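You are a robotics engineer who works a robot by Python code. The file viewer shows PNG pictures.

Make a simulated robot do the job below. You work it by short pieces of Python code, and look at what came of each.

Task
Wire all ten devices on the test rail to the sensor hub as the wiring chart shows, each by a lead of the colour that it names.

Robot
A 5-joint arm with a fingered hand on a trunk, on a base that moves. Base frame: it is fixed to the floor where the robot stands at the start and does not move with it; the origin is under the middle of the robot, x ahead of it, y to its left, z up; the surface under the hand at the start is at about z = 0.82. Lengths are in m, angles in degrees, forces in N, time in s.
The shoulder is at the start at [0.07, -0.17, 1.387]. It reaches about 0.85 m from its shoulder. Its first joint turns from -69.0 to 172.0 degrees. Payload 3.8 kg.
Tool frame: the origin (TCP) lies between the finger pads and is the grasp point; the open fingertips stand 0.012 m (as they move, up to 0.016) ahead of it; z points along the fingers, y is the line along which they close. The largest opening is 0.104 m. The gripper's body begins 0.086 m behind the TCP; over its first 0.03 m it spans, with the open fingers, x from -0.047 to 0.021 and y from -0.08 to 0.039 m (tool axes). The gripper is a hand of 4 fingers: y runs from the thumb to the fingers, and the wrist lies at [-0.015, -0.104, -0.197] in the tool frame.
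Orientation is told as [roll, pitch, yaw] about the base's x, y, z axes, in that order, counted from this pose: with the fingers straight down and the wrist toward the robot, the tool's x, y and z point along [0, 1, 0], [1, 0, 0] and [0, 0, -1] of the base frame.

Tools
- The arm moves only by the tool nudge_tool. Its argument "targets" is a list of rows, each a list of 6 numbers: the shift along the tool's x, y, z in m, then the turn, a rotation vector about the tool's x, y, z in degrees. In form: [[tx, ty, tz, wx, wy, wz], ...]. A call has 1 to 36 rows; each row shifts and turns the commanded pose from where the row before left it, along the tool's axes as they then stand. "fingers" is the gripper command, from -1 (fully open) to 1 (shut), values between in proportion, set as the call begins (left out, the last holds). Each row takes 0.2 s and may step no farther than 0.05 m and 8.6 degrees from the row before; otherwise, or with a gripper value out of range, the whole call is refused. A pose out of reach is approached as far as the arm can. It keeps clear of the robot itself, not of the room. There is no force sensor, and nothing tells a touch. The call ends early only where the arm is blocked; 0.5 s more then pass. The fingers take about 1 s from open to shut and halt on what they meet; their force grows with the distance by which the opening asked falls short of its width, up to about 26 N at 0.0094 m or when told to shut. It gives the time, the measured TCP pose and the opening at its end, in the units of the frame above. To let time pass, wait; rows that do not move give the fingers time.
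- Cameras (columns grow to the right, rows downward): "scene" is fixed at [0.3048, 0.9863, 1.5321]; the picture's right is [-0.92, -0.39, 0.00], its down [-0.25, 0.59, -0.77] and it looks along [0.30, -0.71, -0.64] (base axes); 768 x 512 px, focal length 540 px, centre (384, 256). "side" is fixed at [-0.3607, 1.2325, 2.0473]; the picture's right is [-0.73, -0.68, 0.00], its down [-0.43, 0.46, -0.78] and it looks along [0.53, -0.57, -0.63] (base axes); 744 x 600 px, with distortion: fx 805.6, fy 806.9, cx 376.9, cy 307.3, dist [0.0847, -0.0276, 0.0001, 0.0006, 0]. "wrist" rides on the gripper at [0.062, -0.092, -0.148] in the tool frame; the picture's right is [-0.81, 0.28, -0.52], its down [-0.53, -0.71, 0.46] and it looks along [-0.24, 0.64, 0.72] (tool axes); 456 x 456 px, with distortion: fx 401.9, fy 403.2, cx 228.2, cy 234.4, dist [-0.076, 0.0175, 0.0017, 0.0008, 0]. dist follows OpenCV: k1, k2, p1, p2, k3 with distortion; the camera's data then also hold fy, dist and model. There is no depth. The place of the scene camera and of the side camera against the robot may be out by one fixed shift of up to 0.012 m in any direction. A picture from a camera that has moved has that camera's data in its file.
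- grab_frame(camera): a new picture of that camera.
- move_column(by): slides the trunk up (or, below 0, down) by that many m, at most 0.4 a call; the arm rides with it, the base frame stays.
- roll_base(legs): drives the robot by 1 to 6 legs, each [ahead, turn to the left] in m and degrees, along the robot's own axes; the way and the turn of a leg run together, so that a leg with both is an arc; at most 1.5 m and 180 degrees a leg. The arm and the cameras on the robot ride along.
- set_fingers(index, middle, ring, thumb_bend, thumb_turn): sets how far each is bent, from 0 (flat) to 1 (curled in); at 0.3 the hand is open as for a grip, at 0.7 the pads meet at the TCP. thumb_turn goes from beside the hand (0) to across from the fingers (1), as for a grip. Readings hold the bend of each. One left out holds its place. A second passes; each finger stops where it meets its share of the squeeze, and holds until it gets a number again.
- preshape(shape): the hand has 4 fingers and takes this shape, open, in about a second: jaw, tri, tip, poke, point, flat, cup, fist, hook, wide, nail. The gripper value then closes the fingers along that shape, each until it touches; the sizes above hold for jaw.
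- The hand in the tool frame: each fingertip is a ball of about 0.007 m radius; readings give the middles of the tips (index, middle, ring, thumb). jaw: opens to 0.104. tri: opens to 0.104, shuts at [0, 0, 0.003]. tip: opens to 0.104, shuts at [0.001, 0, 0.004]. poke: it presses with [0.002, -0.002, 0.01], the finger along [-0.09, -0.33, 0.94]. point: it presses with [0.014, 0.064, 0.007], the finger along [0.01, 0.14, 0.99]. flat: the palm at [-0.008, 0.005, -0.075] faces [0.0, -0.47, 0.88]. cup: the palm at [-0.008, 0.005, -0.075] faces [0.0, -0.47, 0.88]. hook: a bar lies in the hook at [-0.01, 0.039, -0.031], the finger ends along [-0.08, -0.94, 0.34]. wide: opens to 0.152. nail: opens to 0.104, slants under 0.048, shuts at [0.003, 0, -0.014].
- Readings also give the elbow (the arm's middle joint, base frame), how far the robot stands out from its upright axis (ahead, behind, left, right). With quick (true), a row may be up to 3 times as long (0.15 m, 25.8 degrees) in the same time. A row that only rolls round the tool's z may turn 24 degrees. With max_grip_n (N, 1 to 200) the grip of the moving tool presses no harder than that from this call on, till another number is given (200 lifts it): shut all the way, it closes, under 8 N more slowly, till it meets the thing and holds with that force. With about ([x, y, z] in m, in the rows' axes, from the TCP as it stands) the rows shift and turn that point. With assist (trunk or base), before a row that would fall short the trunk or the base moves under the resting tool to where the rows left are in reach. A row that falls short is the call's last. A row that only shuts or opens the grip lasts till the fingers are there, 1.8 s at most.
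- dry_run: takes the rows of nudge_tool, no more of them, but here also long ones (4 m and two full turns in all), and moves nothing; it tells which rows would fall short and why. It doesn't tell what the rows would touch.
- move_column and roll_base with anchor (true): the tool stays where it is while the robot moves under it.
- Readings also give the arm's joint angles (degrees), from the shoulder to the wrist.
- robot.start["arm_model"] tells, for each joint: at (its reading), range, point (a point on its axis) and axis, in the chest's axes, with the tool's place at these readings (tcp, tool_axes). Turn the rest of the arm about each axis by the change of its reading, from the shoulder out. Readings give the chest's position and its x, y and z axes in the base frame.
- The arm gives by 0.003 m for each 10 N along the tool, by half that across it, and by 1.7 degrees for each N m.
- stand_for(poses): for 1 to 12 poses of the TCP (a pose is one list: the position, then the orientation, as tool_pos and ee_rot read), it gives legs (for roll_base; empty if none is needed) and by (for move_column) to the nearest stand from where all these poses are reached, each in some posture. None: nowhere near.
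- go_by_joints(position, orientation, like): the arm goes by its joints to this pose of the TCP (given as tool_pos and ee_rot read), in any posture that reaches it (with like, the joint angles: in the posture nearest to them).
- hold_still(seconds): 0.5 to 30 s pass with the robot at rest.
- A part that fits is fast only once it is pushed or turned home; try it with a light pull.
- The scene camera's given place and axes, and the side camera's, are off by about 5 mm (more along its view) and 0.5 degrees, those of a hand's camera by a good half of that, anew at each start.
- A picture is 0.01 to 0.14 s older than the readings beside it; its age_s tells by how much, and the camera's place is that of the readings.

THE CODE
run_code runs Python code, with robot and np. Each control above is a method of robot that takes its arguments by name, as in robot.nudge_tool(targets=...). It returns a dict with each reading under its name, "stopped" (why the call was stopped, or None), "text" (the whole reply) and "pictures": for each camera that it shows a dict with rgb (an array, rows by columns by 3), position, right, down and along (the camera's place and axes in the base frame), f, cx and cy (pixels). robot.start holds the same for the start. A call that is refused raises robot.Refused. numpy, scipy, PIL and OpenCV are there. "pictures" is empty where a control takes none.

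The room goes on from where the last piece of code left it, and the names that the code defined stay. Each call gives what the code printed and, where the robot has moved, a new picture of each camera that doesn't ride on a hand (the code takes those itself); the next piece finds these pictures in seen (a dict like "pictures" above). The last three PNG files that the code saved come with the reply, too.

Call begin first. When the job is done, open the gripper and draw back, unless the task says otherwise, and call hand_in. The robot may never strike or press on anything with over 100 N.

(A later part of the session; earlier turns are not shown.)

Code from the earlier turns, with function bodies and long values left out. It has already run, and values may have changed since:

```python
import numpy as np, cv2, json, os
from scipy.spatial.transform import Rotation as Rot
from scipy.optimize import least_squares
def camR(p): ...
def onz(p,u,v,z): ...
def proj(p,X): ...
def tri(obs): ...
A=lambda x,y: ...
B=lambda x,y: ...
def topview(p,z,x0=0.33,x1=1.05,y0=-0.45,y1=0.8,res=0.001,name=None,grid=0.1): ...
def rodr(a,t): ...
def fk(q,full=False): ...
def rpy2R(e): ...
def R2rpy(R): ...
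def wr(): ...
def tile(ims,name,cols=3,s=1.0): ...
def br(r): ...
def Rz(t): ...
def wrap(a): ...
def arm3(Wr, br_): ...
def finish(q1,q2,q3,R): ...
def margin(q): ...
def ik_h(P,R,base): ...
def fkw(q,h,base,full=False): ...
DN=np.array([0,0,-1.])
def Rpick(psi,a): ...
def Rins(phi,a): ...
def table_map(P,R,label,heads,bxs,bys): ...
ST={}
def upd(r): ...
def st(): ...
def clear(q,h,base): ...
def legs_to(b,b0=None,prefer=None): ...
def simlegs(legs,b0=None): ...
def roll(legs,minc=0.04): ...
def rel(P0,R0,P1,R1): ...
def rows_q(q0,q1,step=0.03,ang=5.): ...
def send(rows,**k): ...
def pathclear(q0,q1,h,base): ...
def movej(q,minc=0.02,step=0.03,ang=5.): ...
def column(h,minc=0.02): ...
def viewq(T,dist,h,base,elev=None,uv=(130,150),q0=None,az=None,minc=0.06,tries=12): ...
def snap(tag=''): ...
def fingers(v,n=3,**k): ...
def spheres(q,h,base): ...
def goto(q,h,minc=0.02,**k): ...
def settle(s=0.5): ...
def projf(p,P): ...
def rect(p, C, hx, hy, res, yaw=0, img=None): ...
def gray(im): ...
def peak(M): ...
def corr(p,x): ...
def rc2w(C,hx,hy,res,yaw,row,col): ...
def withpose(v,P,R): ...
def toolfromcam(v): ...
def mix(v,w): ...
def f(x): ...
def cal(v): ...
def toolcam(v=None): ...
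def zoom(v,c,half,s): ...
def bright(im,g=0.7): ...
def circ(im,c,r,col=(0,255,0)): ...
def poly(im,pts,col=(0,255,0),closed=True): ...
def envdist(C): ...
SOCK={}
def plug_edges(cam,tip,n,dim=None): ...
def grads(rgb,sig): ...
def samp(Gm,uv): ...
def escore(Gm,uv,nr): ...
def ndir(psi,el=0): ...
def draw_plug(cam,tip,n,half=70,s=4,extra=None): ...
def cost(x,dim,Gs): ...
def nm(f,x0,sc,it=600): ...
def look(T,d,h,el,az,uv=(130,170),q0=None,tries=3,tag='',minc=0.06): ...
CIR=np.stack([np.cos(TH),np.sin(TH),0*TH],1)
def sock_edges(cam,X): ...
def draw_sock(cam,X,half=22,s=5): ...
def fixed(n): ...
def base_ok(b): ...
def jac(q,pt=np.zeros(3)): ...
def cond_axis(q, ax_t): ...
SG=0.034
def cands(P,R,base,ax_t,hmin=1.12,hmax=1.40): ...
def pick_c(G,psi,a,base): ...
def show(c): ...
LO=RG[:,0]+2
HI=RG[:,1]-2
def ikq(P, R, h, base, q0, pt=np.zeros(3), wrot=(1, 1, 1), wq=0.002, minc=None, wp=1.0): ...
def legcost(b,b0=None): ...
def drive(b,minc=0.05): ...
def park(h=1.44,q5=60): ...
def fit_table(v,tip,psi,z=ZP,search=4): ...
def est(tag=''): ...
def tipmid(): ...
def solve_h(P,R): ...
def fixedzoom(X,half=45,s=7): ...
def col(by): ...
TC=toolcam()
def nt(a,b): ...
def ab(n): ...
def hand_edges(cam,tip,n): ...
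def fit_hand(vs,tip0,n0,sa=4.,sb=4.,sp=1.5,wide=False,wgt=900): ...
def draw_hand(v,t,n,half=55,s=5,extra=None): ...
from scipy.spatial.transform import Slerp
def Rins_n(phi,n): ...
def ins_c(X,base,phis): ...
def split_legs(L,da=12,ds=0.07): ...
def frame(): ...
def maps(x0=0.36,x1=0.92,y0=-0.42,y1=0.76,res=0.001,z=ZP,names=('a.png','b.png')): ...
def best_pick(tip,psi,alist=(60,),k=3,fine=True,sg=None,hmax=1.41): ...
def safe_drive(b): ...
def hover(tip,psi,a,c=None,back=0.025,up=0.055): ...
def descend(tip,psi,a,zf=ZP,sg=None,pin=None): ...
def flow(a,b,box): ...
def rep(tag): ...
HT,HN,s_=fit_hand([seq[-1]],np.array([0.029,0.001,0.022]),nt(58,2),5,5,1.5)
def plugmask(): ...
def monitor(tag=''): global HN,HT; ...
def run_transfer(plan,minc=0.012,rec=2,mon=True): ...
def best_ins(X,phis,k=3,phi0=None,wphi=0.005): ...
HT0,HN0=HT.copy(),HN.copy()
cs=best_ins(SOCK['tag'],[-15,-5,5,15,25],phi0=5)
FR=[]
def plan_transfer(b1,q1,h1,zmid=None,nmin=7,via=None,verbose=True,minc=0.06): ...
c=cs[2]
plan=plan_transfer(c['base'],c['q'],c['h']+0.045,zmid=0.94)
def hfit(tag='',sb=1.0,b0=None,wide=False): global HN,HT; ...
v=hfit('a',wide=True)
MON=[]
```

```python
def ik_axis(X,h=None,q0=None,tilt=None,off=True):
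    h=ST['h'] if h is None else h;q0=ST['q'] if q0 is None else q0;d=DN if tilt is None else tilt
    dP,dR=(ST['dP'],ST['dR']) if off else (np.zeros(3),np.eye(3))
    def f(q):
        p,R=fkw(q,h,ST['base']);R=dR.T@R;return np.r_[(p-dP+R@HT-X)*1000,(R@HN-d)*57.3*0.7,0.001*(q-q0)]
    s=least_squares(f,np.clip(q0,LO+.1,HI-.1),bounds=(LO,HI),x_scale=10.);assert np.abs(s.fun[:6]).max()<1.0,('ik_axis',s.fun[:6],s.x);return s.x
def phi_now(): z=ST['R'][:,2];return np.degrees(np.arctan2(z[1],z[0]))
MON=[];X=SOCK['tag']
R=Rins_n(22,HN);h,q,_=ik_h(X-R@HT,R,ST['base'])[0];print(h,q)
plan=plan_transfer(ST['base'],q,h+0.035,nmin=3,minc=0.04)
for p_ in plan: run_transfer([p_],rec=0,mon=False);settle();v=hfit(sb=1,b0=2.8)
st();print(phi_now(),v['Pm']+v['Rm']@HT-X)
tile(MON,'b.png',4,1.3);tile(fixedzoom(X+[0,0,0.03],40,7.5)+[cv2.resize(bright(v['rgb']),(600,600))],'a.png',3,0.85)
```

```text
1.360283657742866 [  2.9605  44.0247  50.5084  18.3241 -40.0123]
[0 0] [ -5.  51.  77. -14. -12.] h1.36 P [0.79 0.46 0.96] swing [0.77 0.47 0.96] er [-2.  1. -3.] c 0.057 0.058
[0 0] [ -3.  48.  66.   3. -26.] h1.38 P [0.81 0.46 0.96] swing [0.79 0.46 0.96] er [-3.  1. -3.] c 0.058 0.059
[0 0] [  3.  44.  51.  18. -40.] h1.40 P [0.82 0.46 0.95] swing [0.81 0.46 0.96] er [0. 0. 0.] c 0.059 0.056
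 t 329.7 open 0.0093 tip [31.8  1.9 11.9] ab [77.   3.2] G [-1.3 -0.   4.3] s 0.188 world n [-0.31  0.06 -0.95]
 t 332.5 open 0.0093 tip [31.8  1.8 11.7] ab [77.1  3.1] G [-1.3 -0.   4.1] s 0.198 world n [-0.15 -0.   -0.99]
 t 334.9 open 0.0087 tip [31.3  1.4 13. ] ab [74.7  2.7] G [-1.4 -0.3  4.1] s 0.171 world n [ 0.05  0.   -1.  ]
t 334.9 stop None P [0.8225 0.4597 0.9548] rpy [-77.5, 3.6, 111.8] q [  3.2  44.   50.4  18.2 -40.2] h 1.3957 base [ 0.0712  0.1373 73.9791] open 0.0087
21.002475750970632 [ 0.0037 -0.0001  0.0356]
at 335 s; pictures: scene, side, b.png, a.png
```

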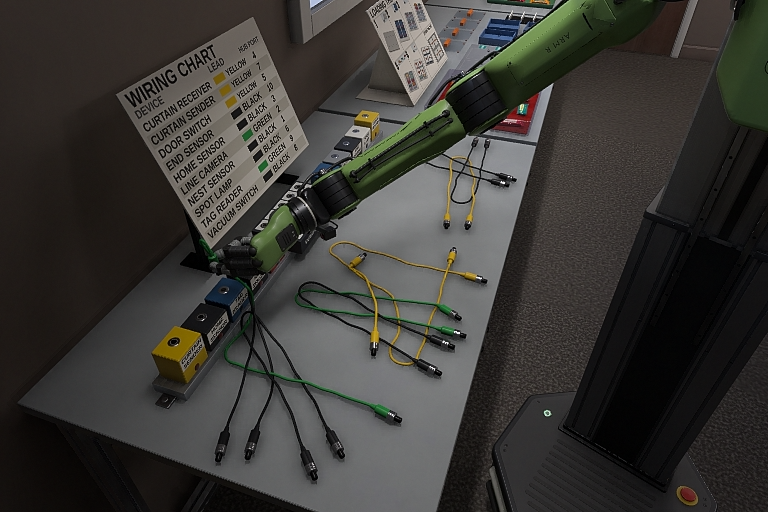

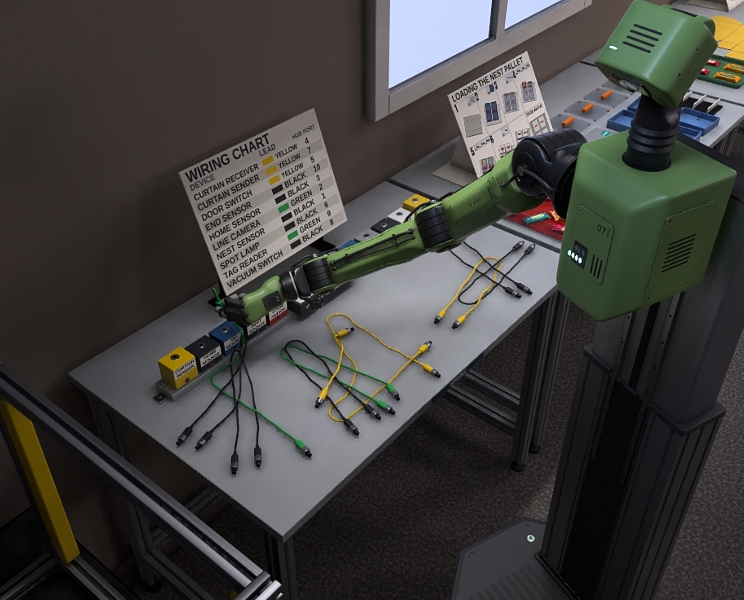

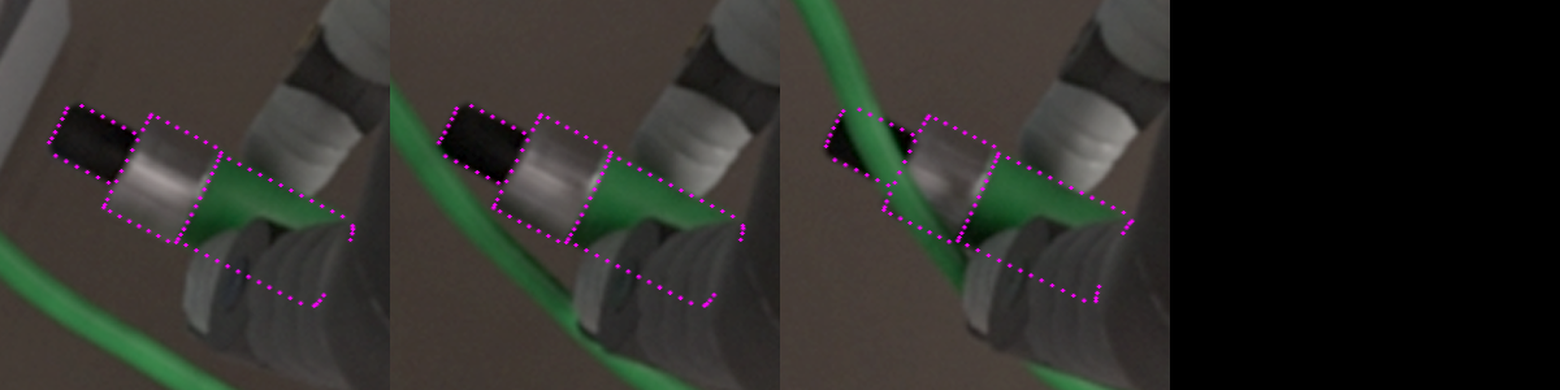

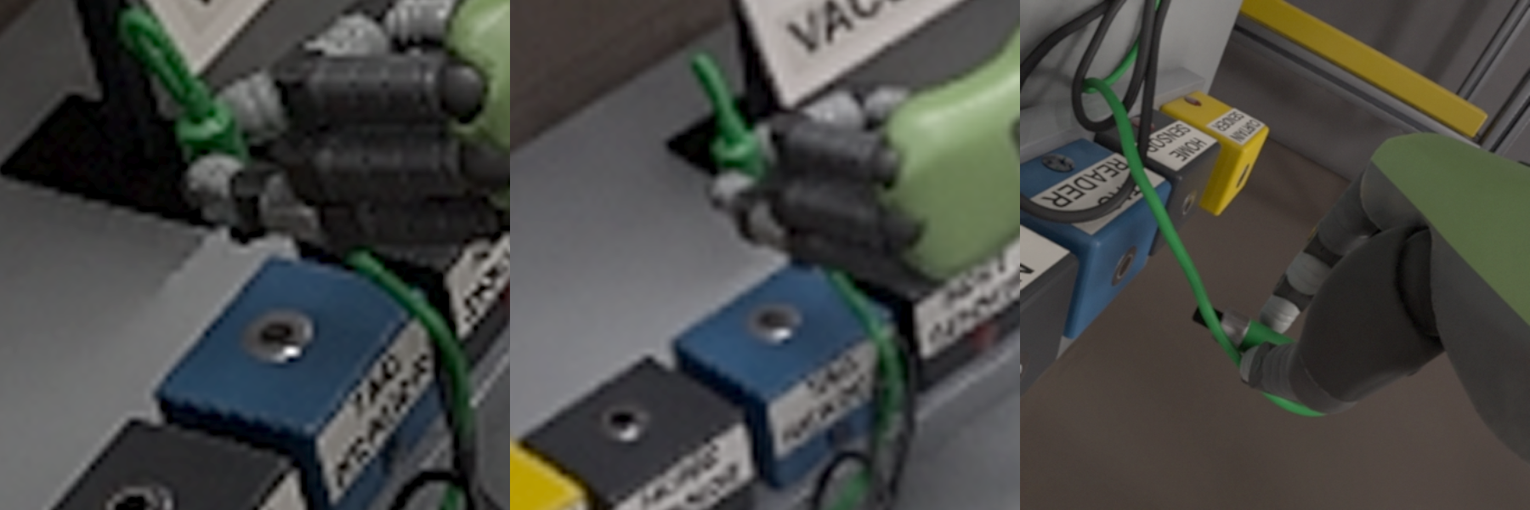

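```python
HT=np.array([0.0318,0.0018,0.0118]);HN=nt(77.1,3.1)
def sock_off(v,X,rng=4):
    g=grads(v['rgb'],0.8);R=camR(v)
    f=lambda x:-escore(g,*sock_edges(v,X+(R[:,0]*x[0]+R[:,1]*x[1])/1000))
    b=min((f((a,b_)),a,b_) for a in np.arange(-rng,rng+.1,0.7) for b_ in np.arange(-rng,rng+.1,0.7));s=nm(f,b[1:],0.4,120)
    return (R[:,0]*s.x[0]+R[:,1]*s.x[1])/1000,-s.fun
def over(v,X,d=np.zeros(3),half=60,s=5):
    tipw=v['Pm']+v['Rm']@HT;c=(projf(v,X)[0]+projf(v,tipw)[0])/2+[8,4];im,m=zoom(v,c,half,s);im=bright(im,0.6)
    for p_ in np.vstack([m(sock_edges(v,X+d)[0][::2]),m(hand_edges(TC,HT,HN)[0])]): cv2.circle(im,(int(p_[0]*16),int(p_[1]*16)),14,(255,0,255),-1,cv2.LINE_AA,4)
    poly(im,m(projf(v,np.array([X+d,X+d+[0,0,0.03]]))),(0,255,255),False);return im
v=est();d,s_=sock_off(v,X);print('sock off',d*1000,s_,'tip-X',(v['Pm']+v['Rm']@HT-X)*1000);ims=[over(v,X,d)]
q=ik_axis(X+[0,0,0.035]);movej(q,0.0,step=0.01);settle();v=est();d,s_=sock_off(v,X);print('sock off',d*1000,s_,'tip-X',(v['Pm']+v['Rm']@HT-X)*1000,v['Rm']@HN)
col(-0.022);settle();v=est();d,s_=sock_off(v,X);print('sock off',d*1000,s_,'tip-X',(v['Pm']+v['Rm']@HT-X)*1000,v['Rm']@HN);ims.append(over(v,X,d))
tile(ims,'b.png',2);tile(fixedzoom(X+[0,0,0.02],40,7.5)+[cv2.resize(bright(v['rgb']),(600,600))],'a.png',3,0.85)
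```

```text
sock off [ 0.2899 -0.2128  1.576 ] 0.16961408373550094 tip-X [ 2.3708 -0.2165 35.4077]
sock off [-0.507   0.2066  1.4449] 0.17222219102453115 tip-X [-1.5708  0.0014 35.7051] [ 0.0028 -0.0016 -1.    ]
sock off [ 0.3012 -0.2103  1.3323] 0.13339075879591236 tip-X [-1.5082 -1.2621 13.485 ] [ 0.0042 -0.0006 -1.    ]
at 338 s; pictures: scene, side, b.png, a.png
```

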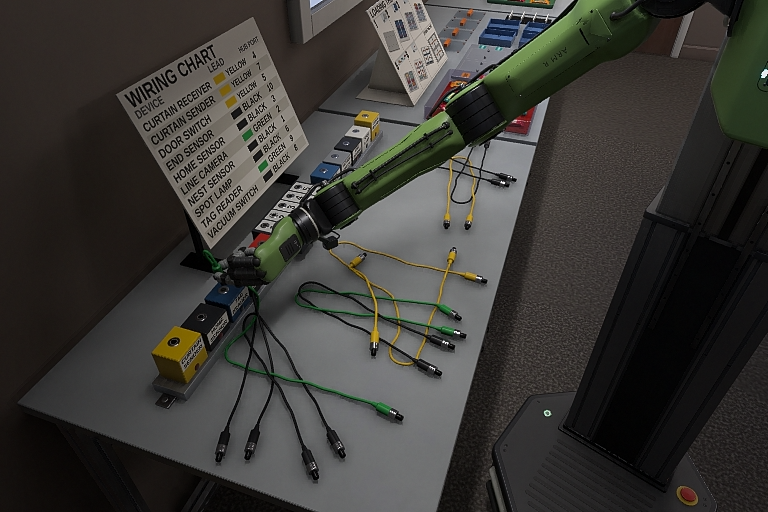

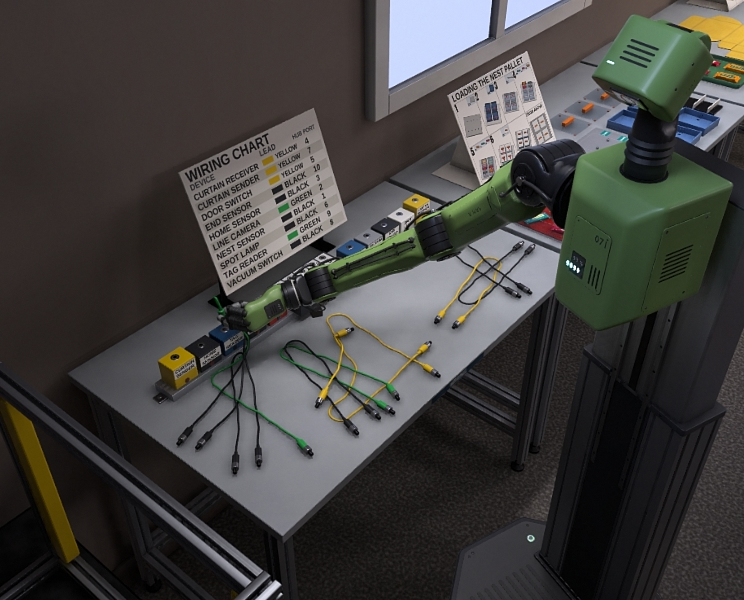

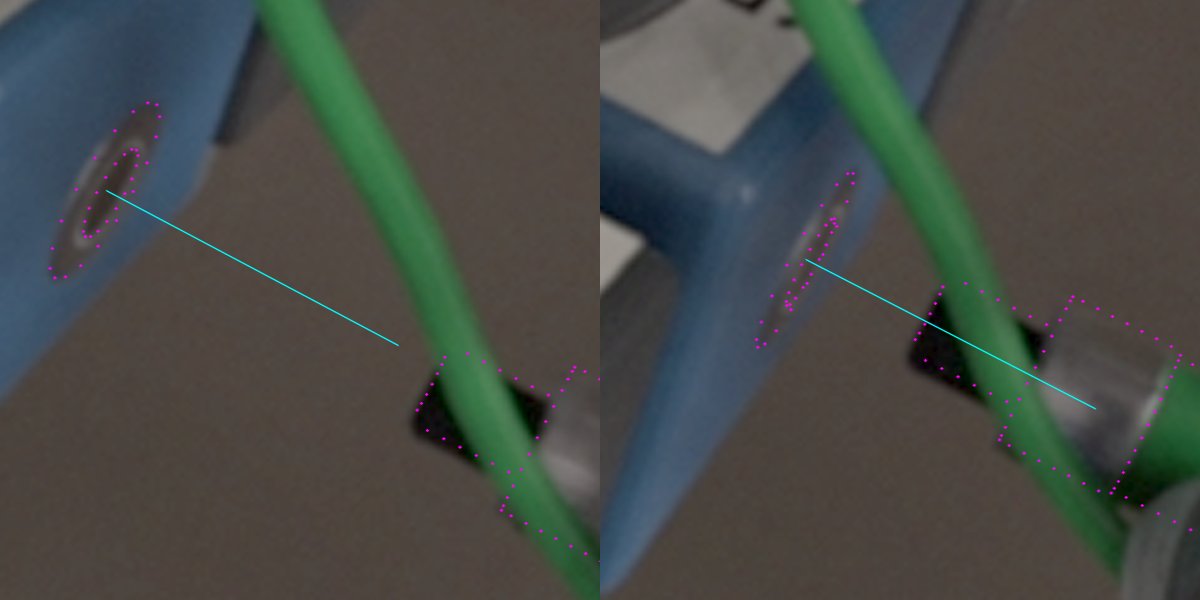

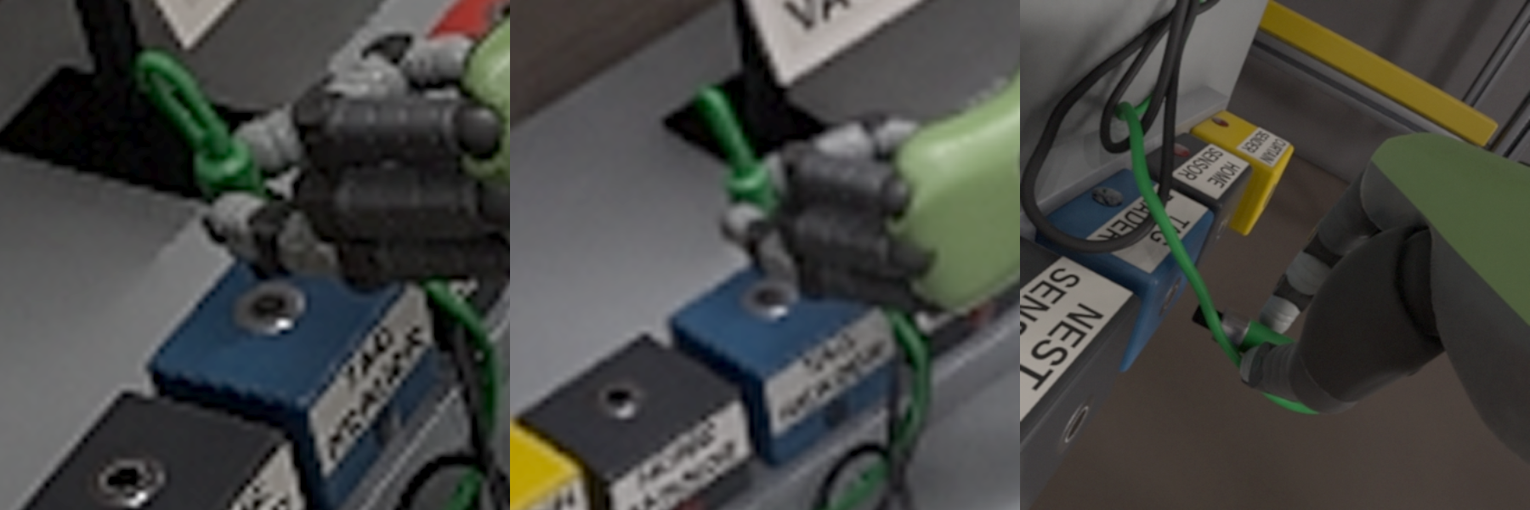

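```python
def shift_axis(d,step=0.002,tilt=None,keep=False):
    # move the plug tip by d (world), plug kept upright (or as it is), trunk fixed
    q=ST['q'].copy();p,R=fkw(q,ST['h'],ST['base']);t0_=p+R@HT;n0=R@HN;k=int(np.linalg.norm(d)/step)+1;rows=[]
    for i in range(1,k+1):
        qn=ik_axis(t0_+np.array(d)*i/k,q0=q,tilt=(n0 if tilt is None else n0+(tilt-n0)*i/k),off=False);rows.append(rel(*fk(q),*fk(qn)));q=qn
    return send(rows)
def status(tag,X,d=np.zeros(3)):
    settle();v=est(tag);print(tag,'tip-X',np.round((v['Pm']+v['Rm']@HT-X-d)*1000,1),'n',np.round(v['Rm']@HN,3),'open',ST['r']['opening'],'h',ST['h'],'stop',ST['r']['stopped']);ims.append(over(v,X,d,50,4));return v
ims=[];D=np.array([0,0,0.0014])
shift_axis([0.0014,0.0005,-0.008]);status('4',X,D)
shift_axis([0,0,-0.004],0.001);status('0',X,D)
shift_axis([0,0,-0.004],0.001);v=status('-4',X,D)
tile(ims,'b.png',3,1.2);tile(fixedzoom(X+[0,0,0.02],40,7.5),'a.png',2,0.85)
```

```text
4 tip-X [-0.2  0.3  3.4] n [ 0.006  0.002 -1.   ] open 0.0087 h 1.3769 stop None
0 tip-X [ 1.3  0.1 -0.2] n [ 0.006  0.002 -1.   ] open 0.0088 h 1.3769 stop None
-4 tip-X [-0.9  0.7 -4. ] n [ 0.007  0.003 -1.   ] open 0.0087 h 1.3767 stop None
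at 343 s; pictures: scene, side, b.png, a.png
```

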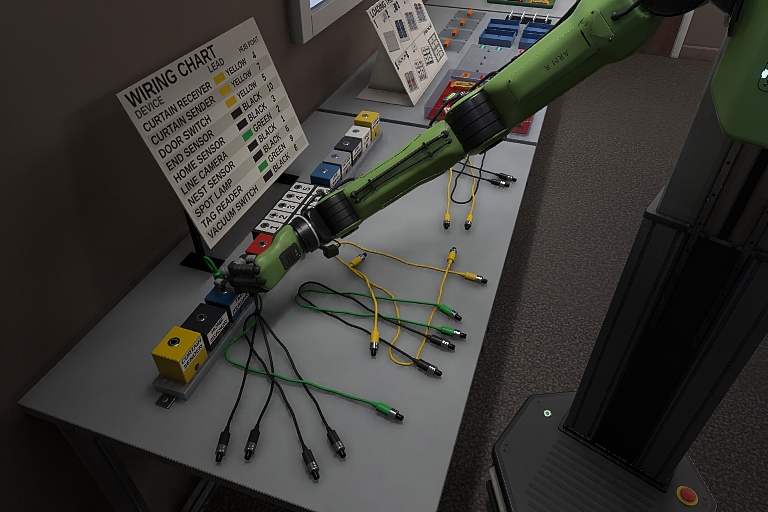

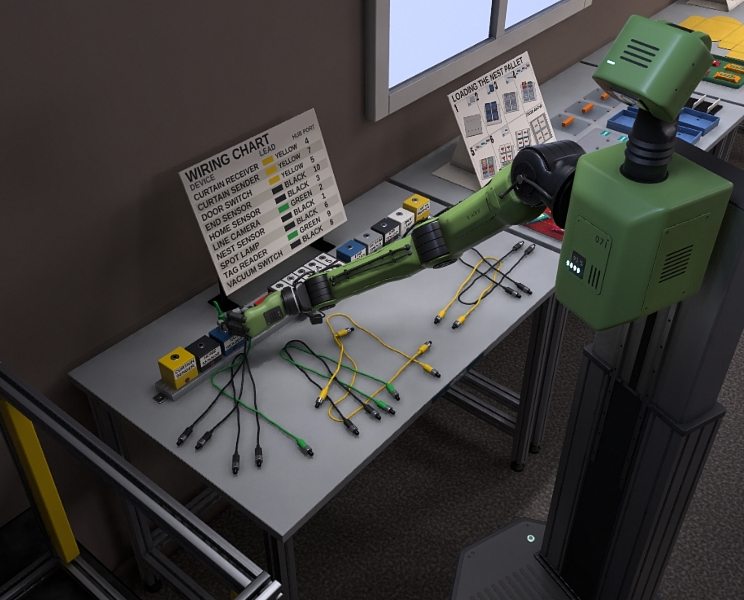

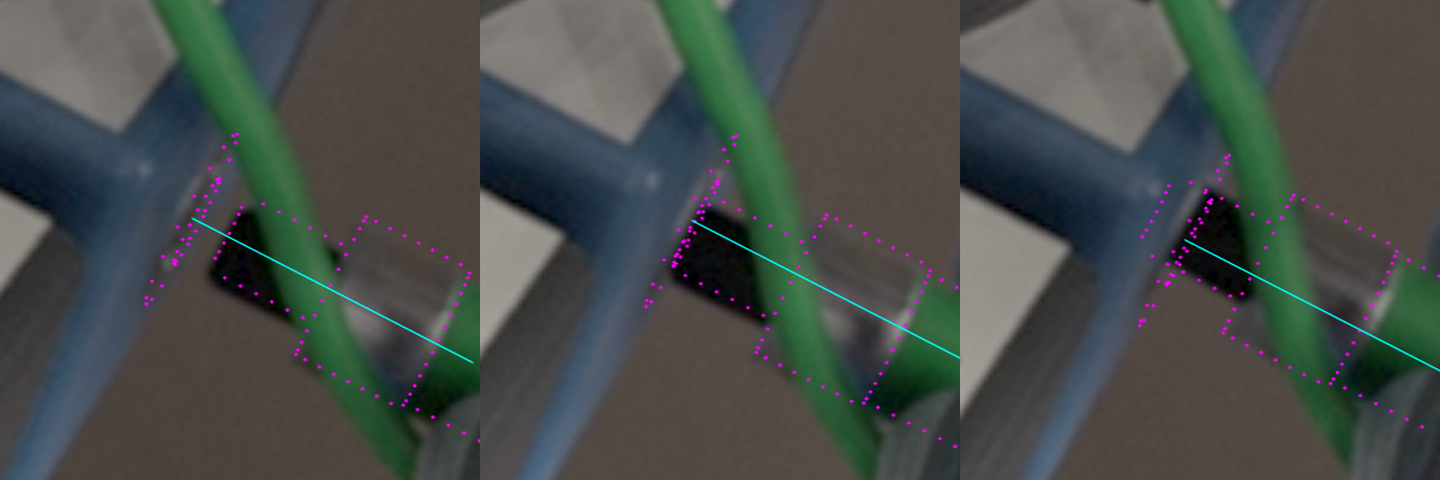

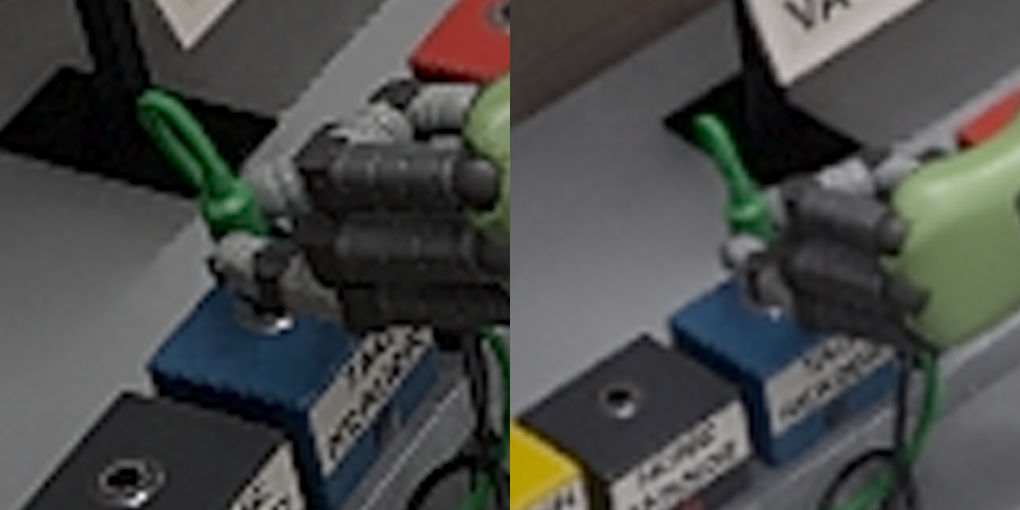

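```python
ims=[]
for k in range(3):
    shift_axis([0,0,-0.0035],0.001);v=status(str(k),X,D);print(ST['r']['fingertips'][0],ST['r']['fingertips'][3])
tile(ims,'b.png',3,1.2);tile(fixedzoom(X+[0,0,0.02],40,7.5)+[cv2.resize(bright(v['rgb']),(600,600))],'a.png',3,0.85)
```

```text
0 tip-X [-0.3  1.1 -5.6] n [ 0.003  0.005 -1.   ] open 0.0085 h 1.3774 stop None
[0.0012, 0.0115, 0.004] [-0.0008, -0.0109, 0.0023]
1 tip-X [-1.2  1.6 -7.6] n [ 0.006  0.007 -1.   ] open 0.0085 h 1.3774 stop None
[0.0012, 0.0115, 0.004] [-0.0015, -0.0106, 0.0017]
2 tip-X [ -0.5   1.5 -10. ] n [ 0.01   0.005 -1.   ] open 0.0085 h 1.3763 stop None
[0.0012, 0.0115, 0.004] [-0.0031, -0.0098, 0.0026]
at 347 s; pictures: scene, side, b.png, a.png
```

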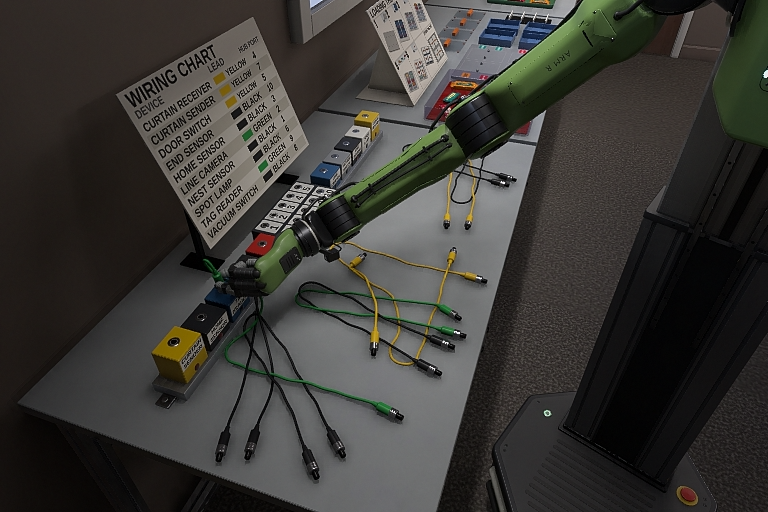

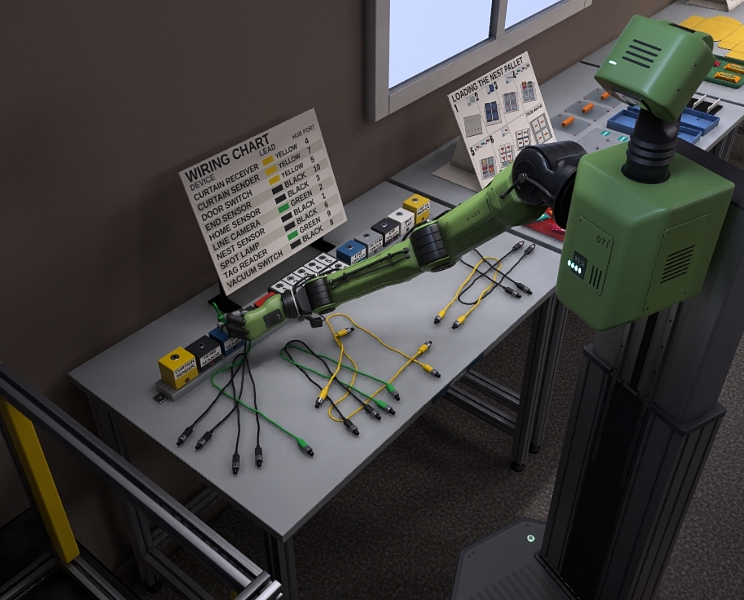

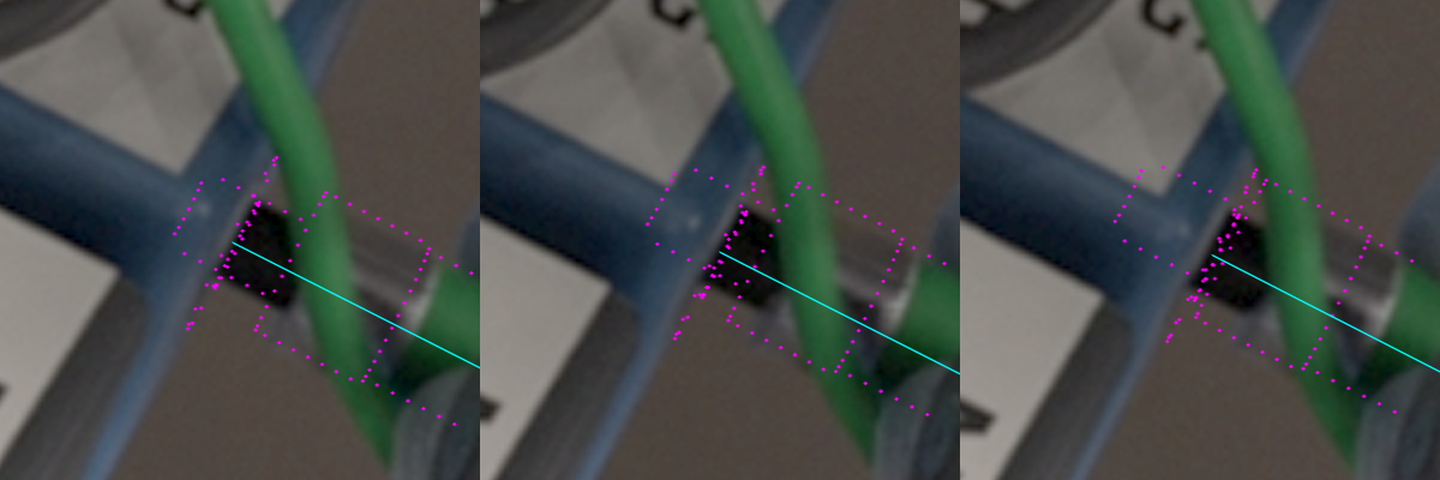

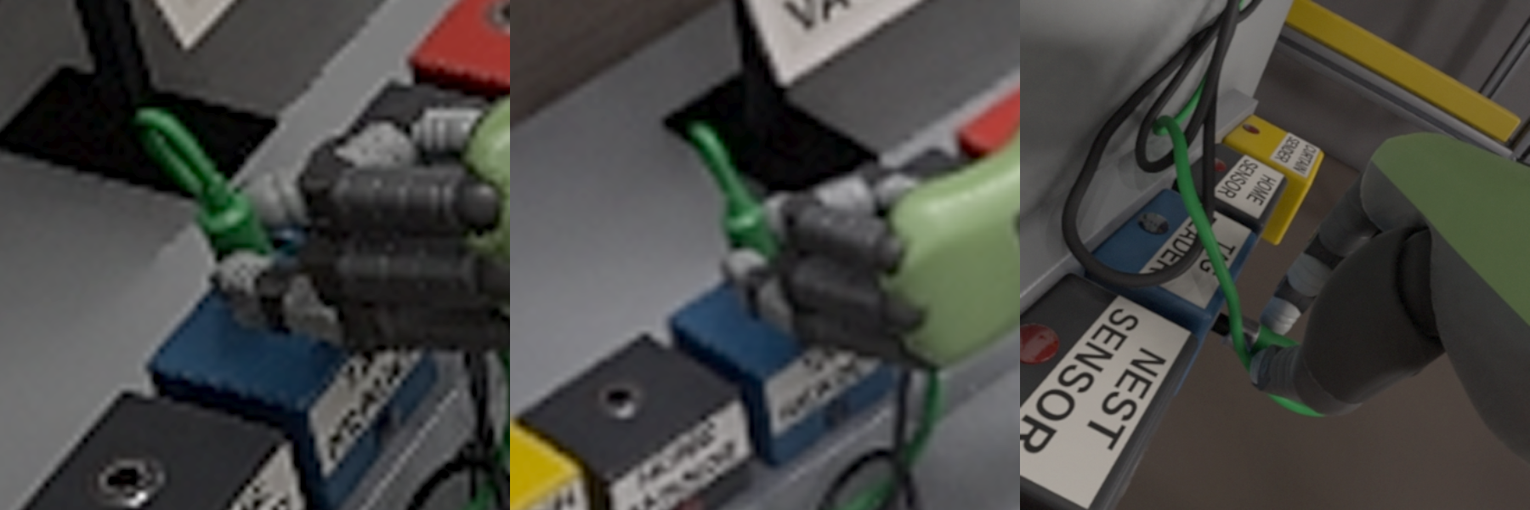

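```python
def fixed_over(X,depth,half=30,s=10,n=DN):
    out=[]
    for n_ in('scene','side'):
        c=fixed(n_);im,m=zoom(c,projf(c,X+[0,0,0.025])[0],half,s);im=bright(im);t=X-[0,0,depth]
        for s_,r_ in((0.044,0.0067),(0.0535,0.0027)): poly(im,m(projf(c,t-n*s_+r_*CIR)),(255,0,255))
        poly(im,m(projf(c,X+0.009*CIR)),(0,255,255));out.append(im)
    return out
shift_axis([0,0,0.0015],0.001);ims=[];v=status('ease',X,D)
t,n,s_=fit_hand([v],HT-0.005*HN,HN,8,5,1.5);print(t,ab(n),t-SG*n,(v['Pm']+v['Rm']@t-X-D)*1000,v['Rm']@n)
tile(fixed_over(X+D,0.0045),'a.png',2);tile([draw_hand(v,t,n,55,6),bright(zoom(v,(205,300),55,6)[0],0.5)],'b.png',2)
```

```text
ease tip-X [ -0.6   1.7 -10. ] n [ 0.008  0.002 -1.   ] open 0.0085 h 1.3763 stop None
[0.0248 0.0029 0.0155] (np.float64(69.69740400895688), np.float64(5.630995017270652)) [-0.0069 -0.0004  0.0038] [ 3.6865  4.8304 -4.0372] [ 0.1136  0.0877 -0.9897]
at 348 s; pictures: scene, side, a.png, b.png
```

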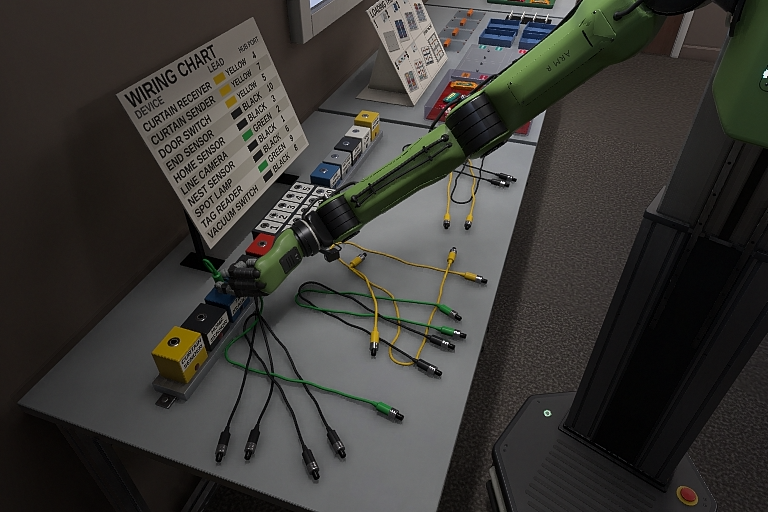

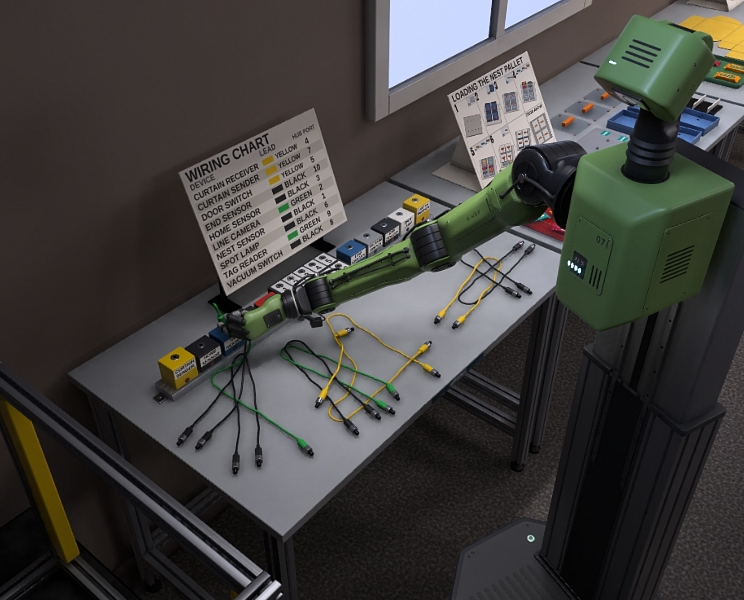

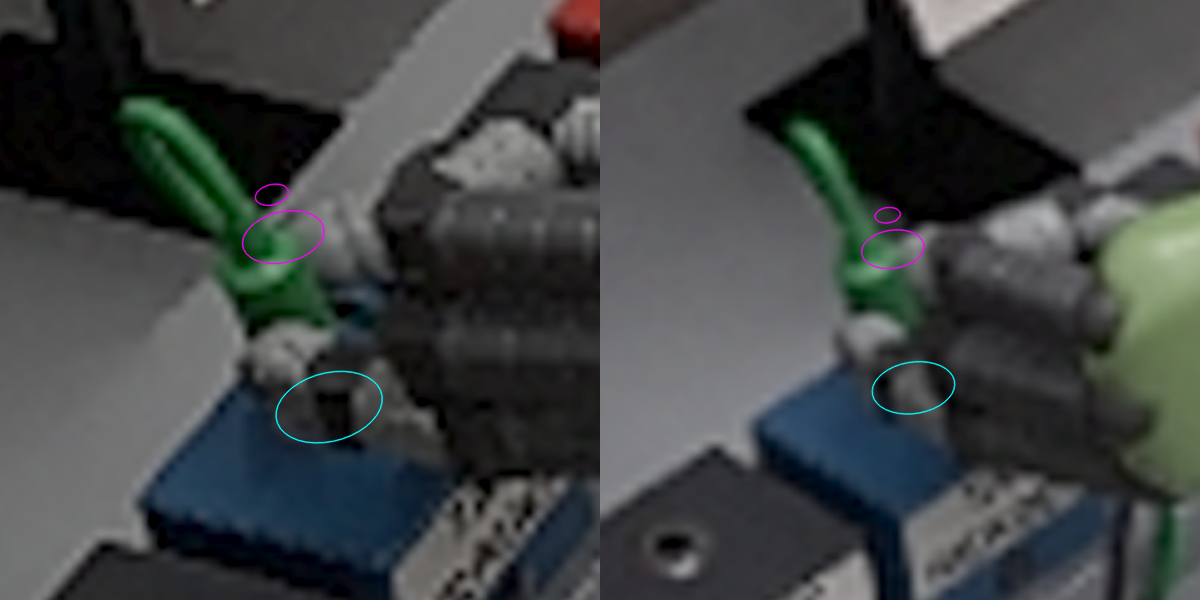

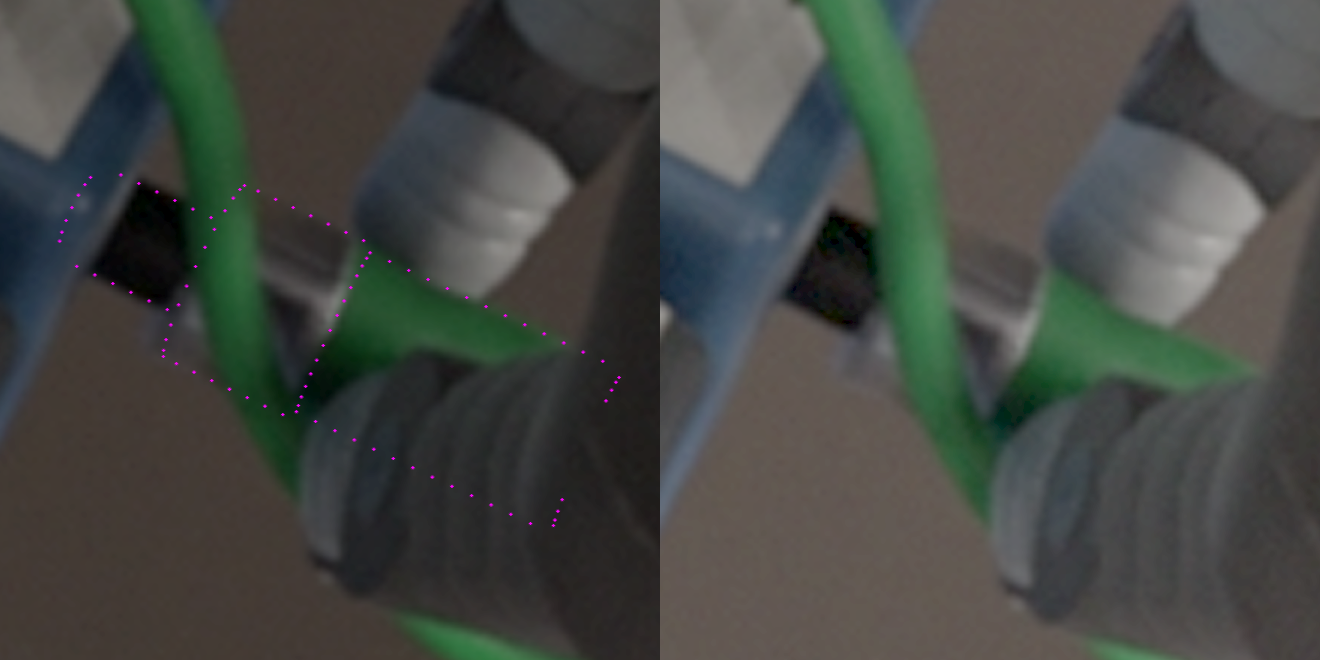

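```python
cs_,cd_=fixed('scene'),fixed('side')
def unz(c,Xc,half,s,p): return projf(c,Xc)[0]-half+np.array(p)/s
Xc=X+D+[0,0,0.025]
a_=unz(cs_,Xc,30,10,(260,260));b_=unz(cd_,Xc,30,10,(272,272))
T_,e=tri([(cs_,*a_),(cd_,*b_)]);print((T_-X-D)*1000,e)
for z in(0.037,0.039,0.041): print(z,(onz(cs_,*a_,X[2]+D[2]+z)-X-D)*1000,(onz(cd_,*b_,X[2]+D[2]+z)-X-D)*1000)
print('index',(v['Pm']+v['Rm']@v['tips'][0]-X-D)*1000,'thumb',(v['Pm']+v['Rm']@v['tips'][3]-X-D)*1000,'ray',(X-v['position'])/np.linalg.norm(X-v['position']))
out=[]
for c in(cs_,cd_):
    im,m=zoom(c,projf(c,Xc)[0],22,14);im=bright(im)
    for k in(0,3):
        P_=v['Pm']+v['Rm']@v['tips'][k];circ(im,m(projf(c,P_))[0],0.007*c['f']/((P_-c['position'])@c['along'])*14,(255,255,0))
    out.append(im)
tile(out,'a.png',2)
```

```text
[ 2.4228  4.0878 35.3621] [0.001063178514583625, 0.001063178514583501]
0.037 [ 2.1428  4.2526 37.    ] [-0.6104  6.2893 37.    ]
0.039 [ 0.4064  5.9335 39.    ] [-2.7292  7.6551 39.    ]
0.041 [-1.33    7.6144 41.    ] [-4.8479  9.0209 41.    ]
index [-5.4745 12.0882 20.979 ] thumb [ 1.2502 -7.8333 26.6405] ray [ 0.6424  0.7661 -0.0224]
at 348 s; pictures: a.png
```

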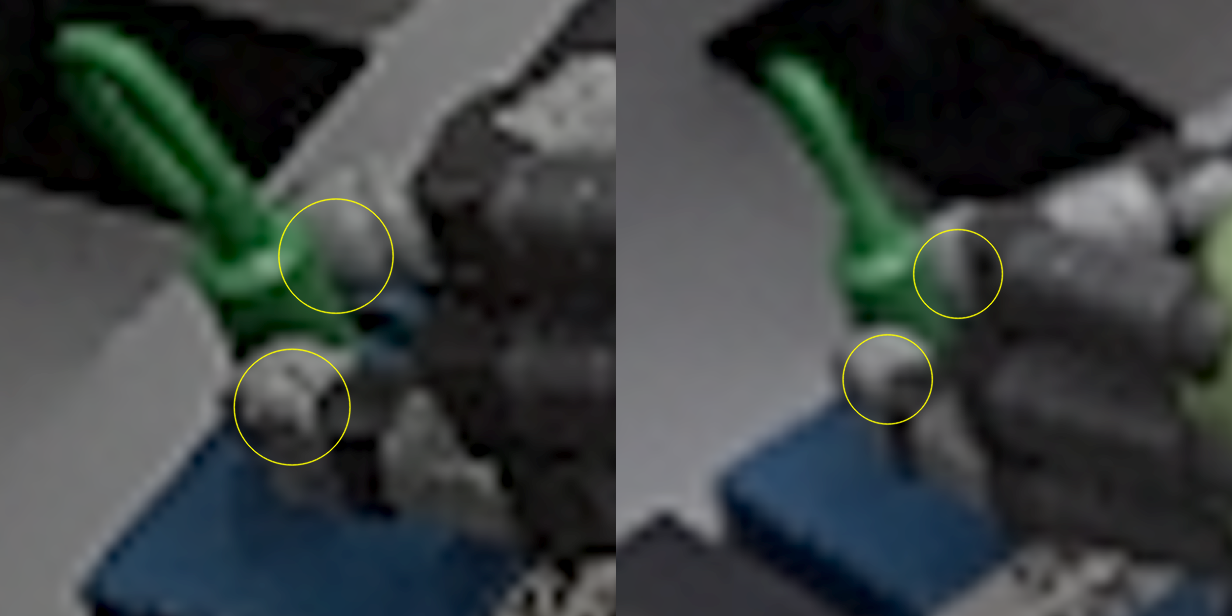

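```python
def pinch(v): return v['Pm']+v['Rm']@((v['tips'][0]+v['tips'][3])/2)
def look3(tag,X,depth=0.0045):
    settle();v=est(tag);print(tag,'pinch-X',np.round((pinch(v)-X)*1000,1),'tcp',np.round((v['Pm']-X)*1000,1),v['tips'][0],v['tips'][3],ST['r']['opening'],ST['r']['stopped'])
    ims.extend([cv2.resize(i,(420,420)) for i in [bright(zoom(v,(200,298),45,5)[0],0.5)]+fixed_over(X,depth,24,9)]);return v
ims=[];XD=X+D
shift_axis([0,0,0.003],0.001);look3('up',XD)
shift_axis([-0.0005,-0.002,0.0],0.001);v=look3('side',XD)
tile(ims,'a.png',3)
```

```text
up pinch-X [-2.9  1.  24.4] tcp [-5.5 -0.7 24.9] [0.0012 0.0115 0.004 ] [-0.0014 -0.0101  0.002 ] 0.0085 None
side pinch-X [-2.8 -1.5 24.7] tcp [-5.8 -2.9 24.7] [0.0012 0.0115 0.004 ] [-0.0026 -0.011   0.0024] 0.0085 None
at 351 s; pictures: scene, side, a.png
```

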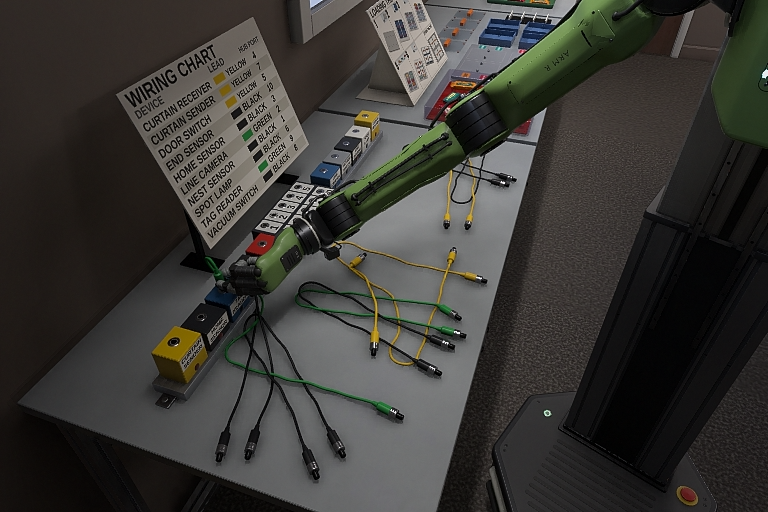

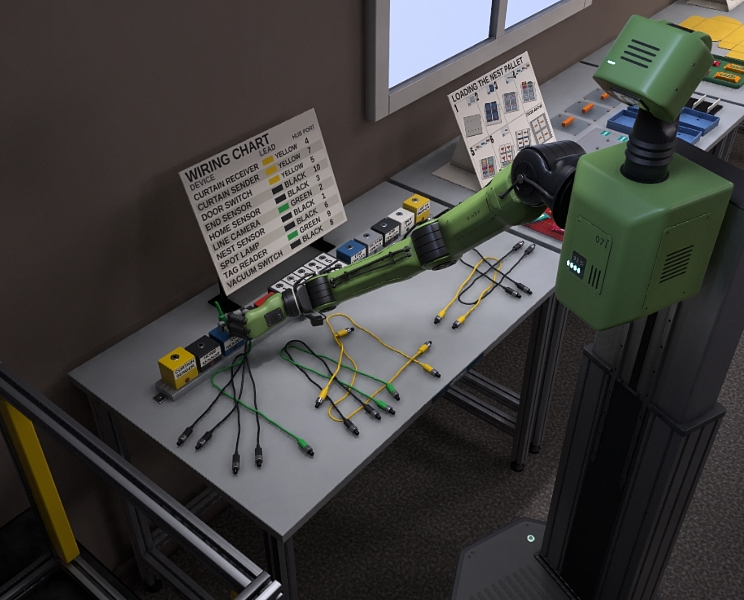

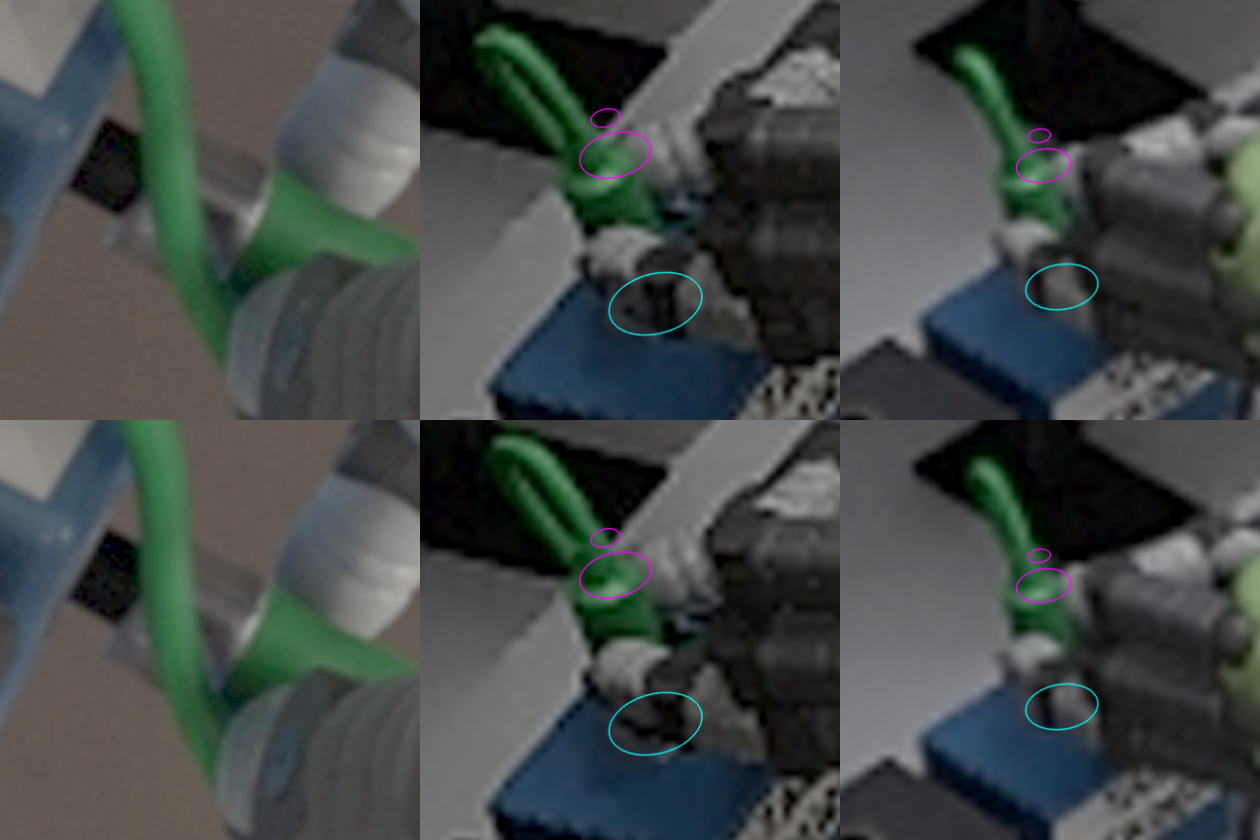

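```python
ims=[]
shift_axis([-0.0012,-0.0012,0.0],0.001);v=look3('side',XD)
shift_axis([0,0,-0.003],0.001);v=look3('down',XD)
shift_axis([0,0,-0.003],0.001);v=look3('down',XD)
tile(ims,'a.png',3)
```

```text
side pinch-X [-4.3 -2.9 23.5] tcp [-7.1 -3.8 24.5] [0.0012 0.0115 0.004 ] [-0.0006 -0.0117  0.0021] 0.0086 None
down pinch-X [-3.3 -2.1 23.8] tcp [-6.  -3.5 24. ] [0.0012 0.0115 0.004 ] [-0.0021 -0.0107  0.002 ] 0.0086 None
down pinch-X [-4.6 -0.4 21.7] tcp [-7.2 -2.3 21.5] [0.0012 0.0115 0.004 ] [-0.0028 -0.0098  0.002 ] 0.0085 None
at 355 s; pictures: scene, side, a.png
```

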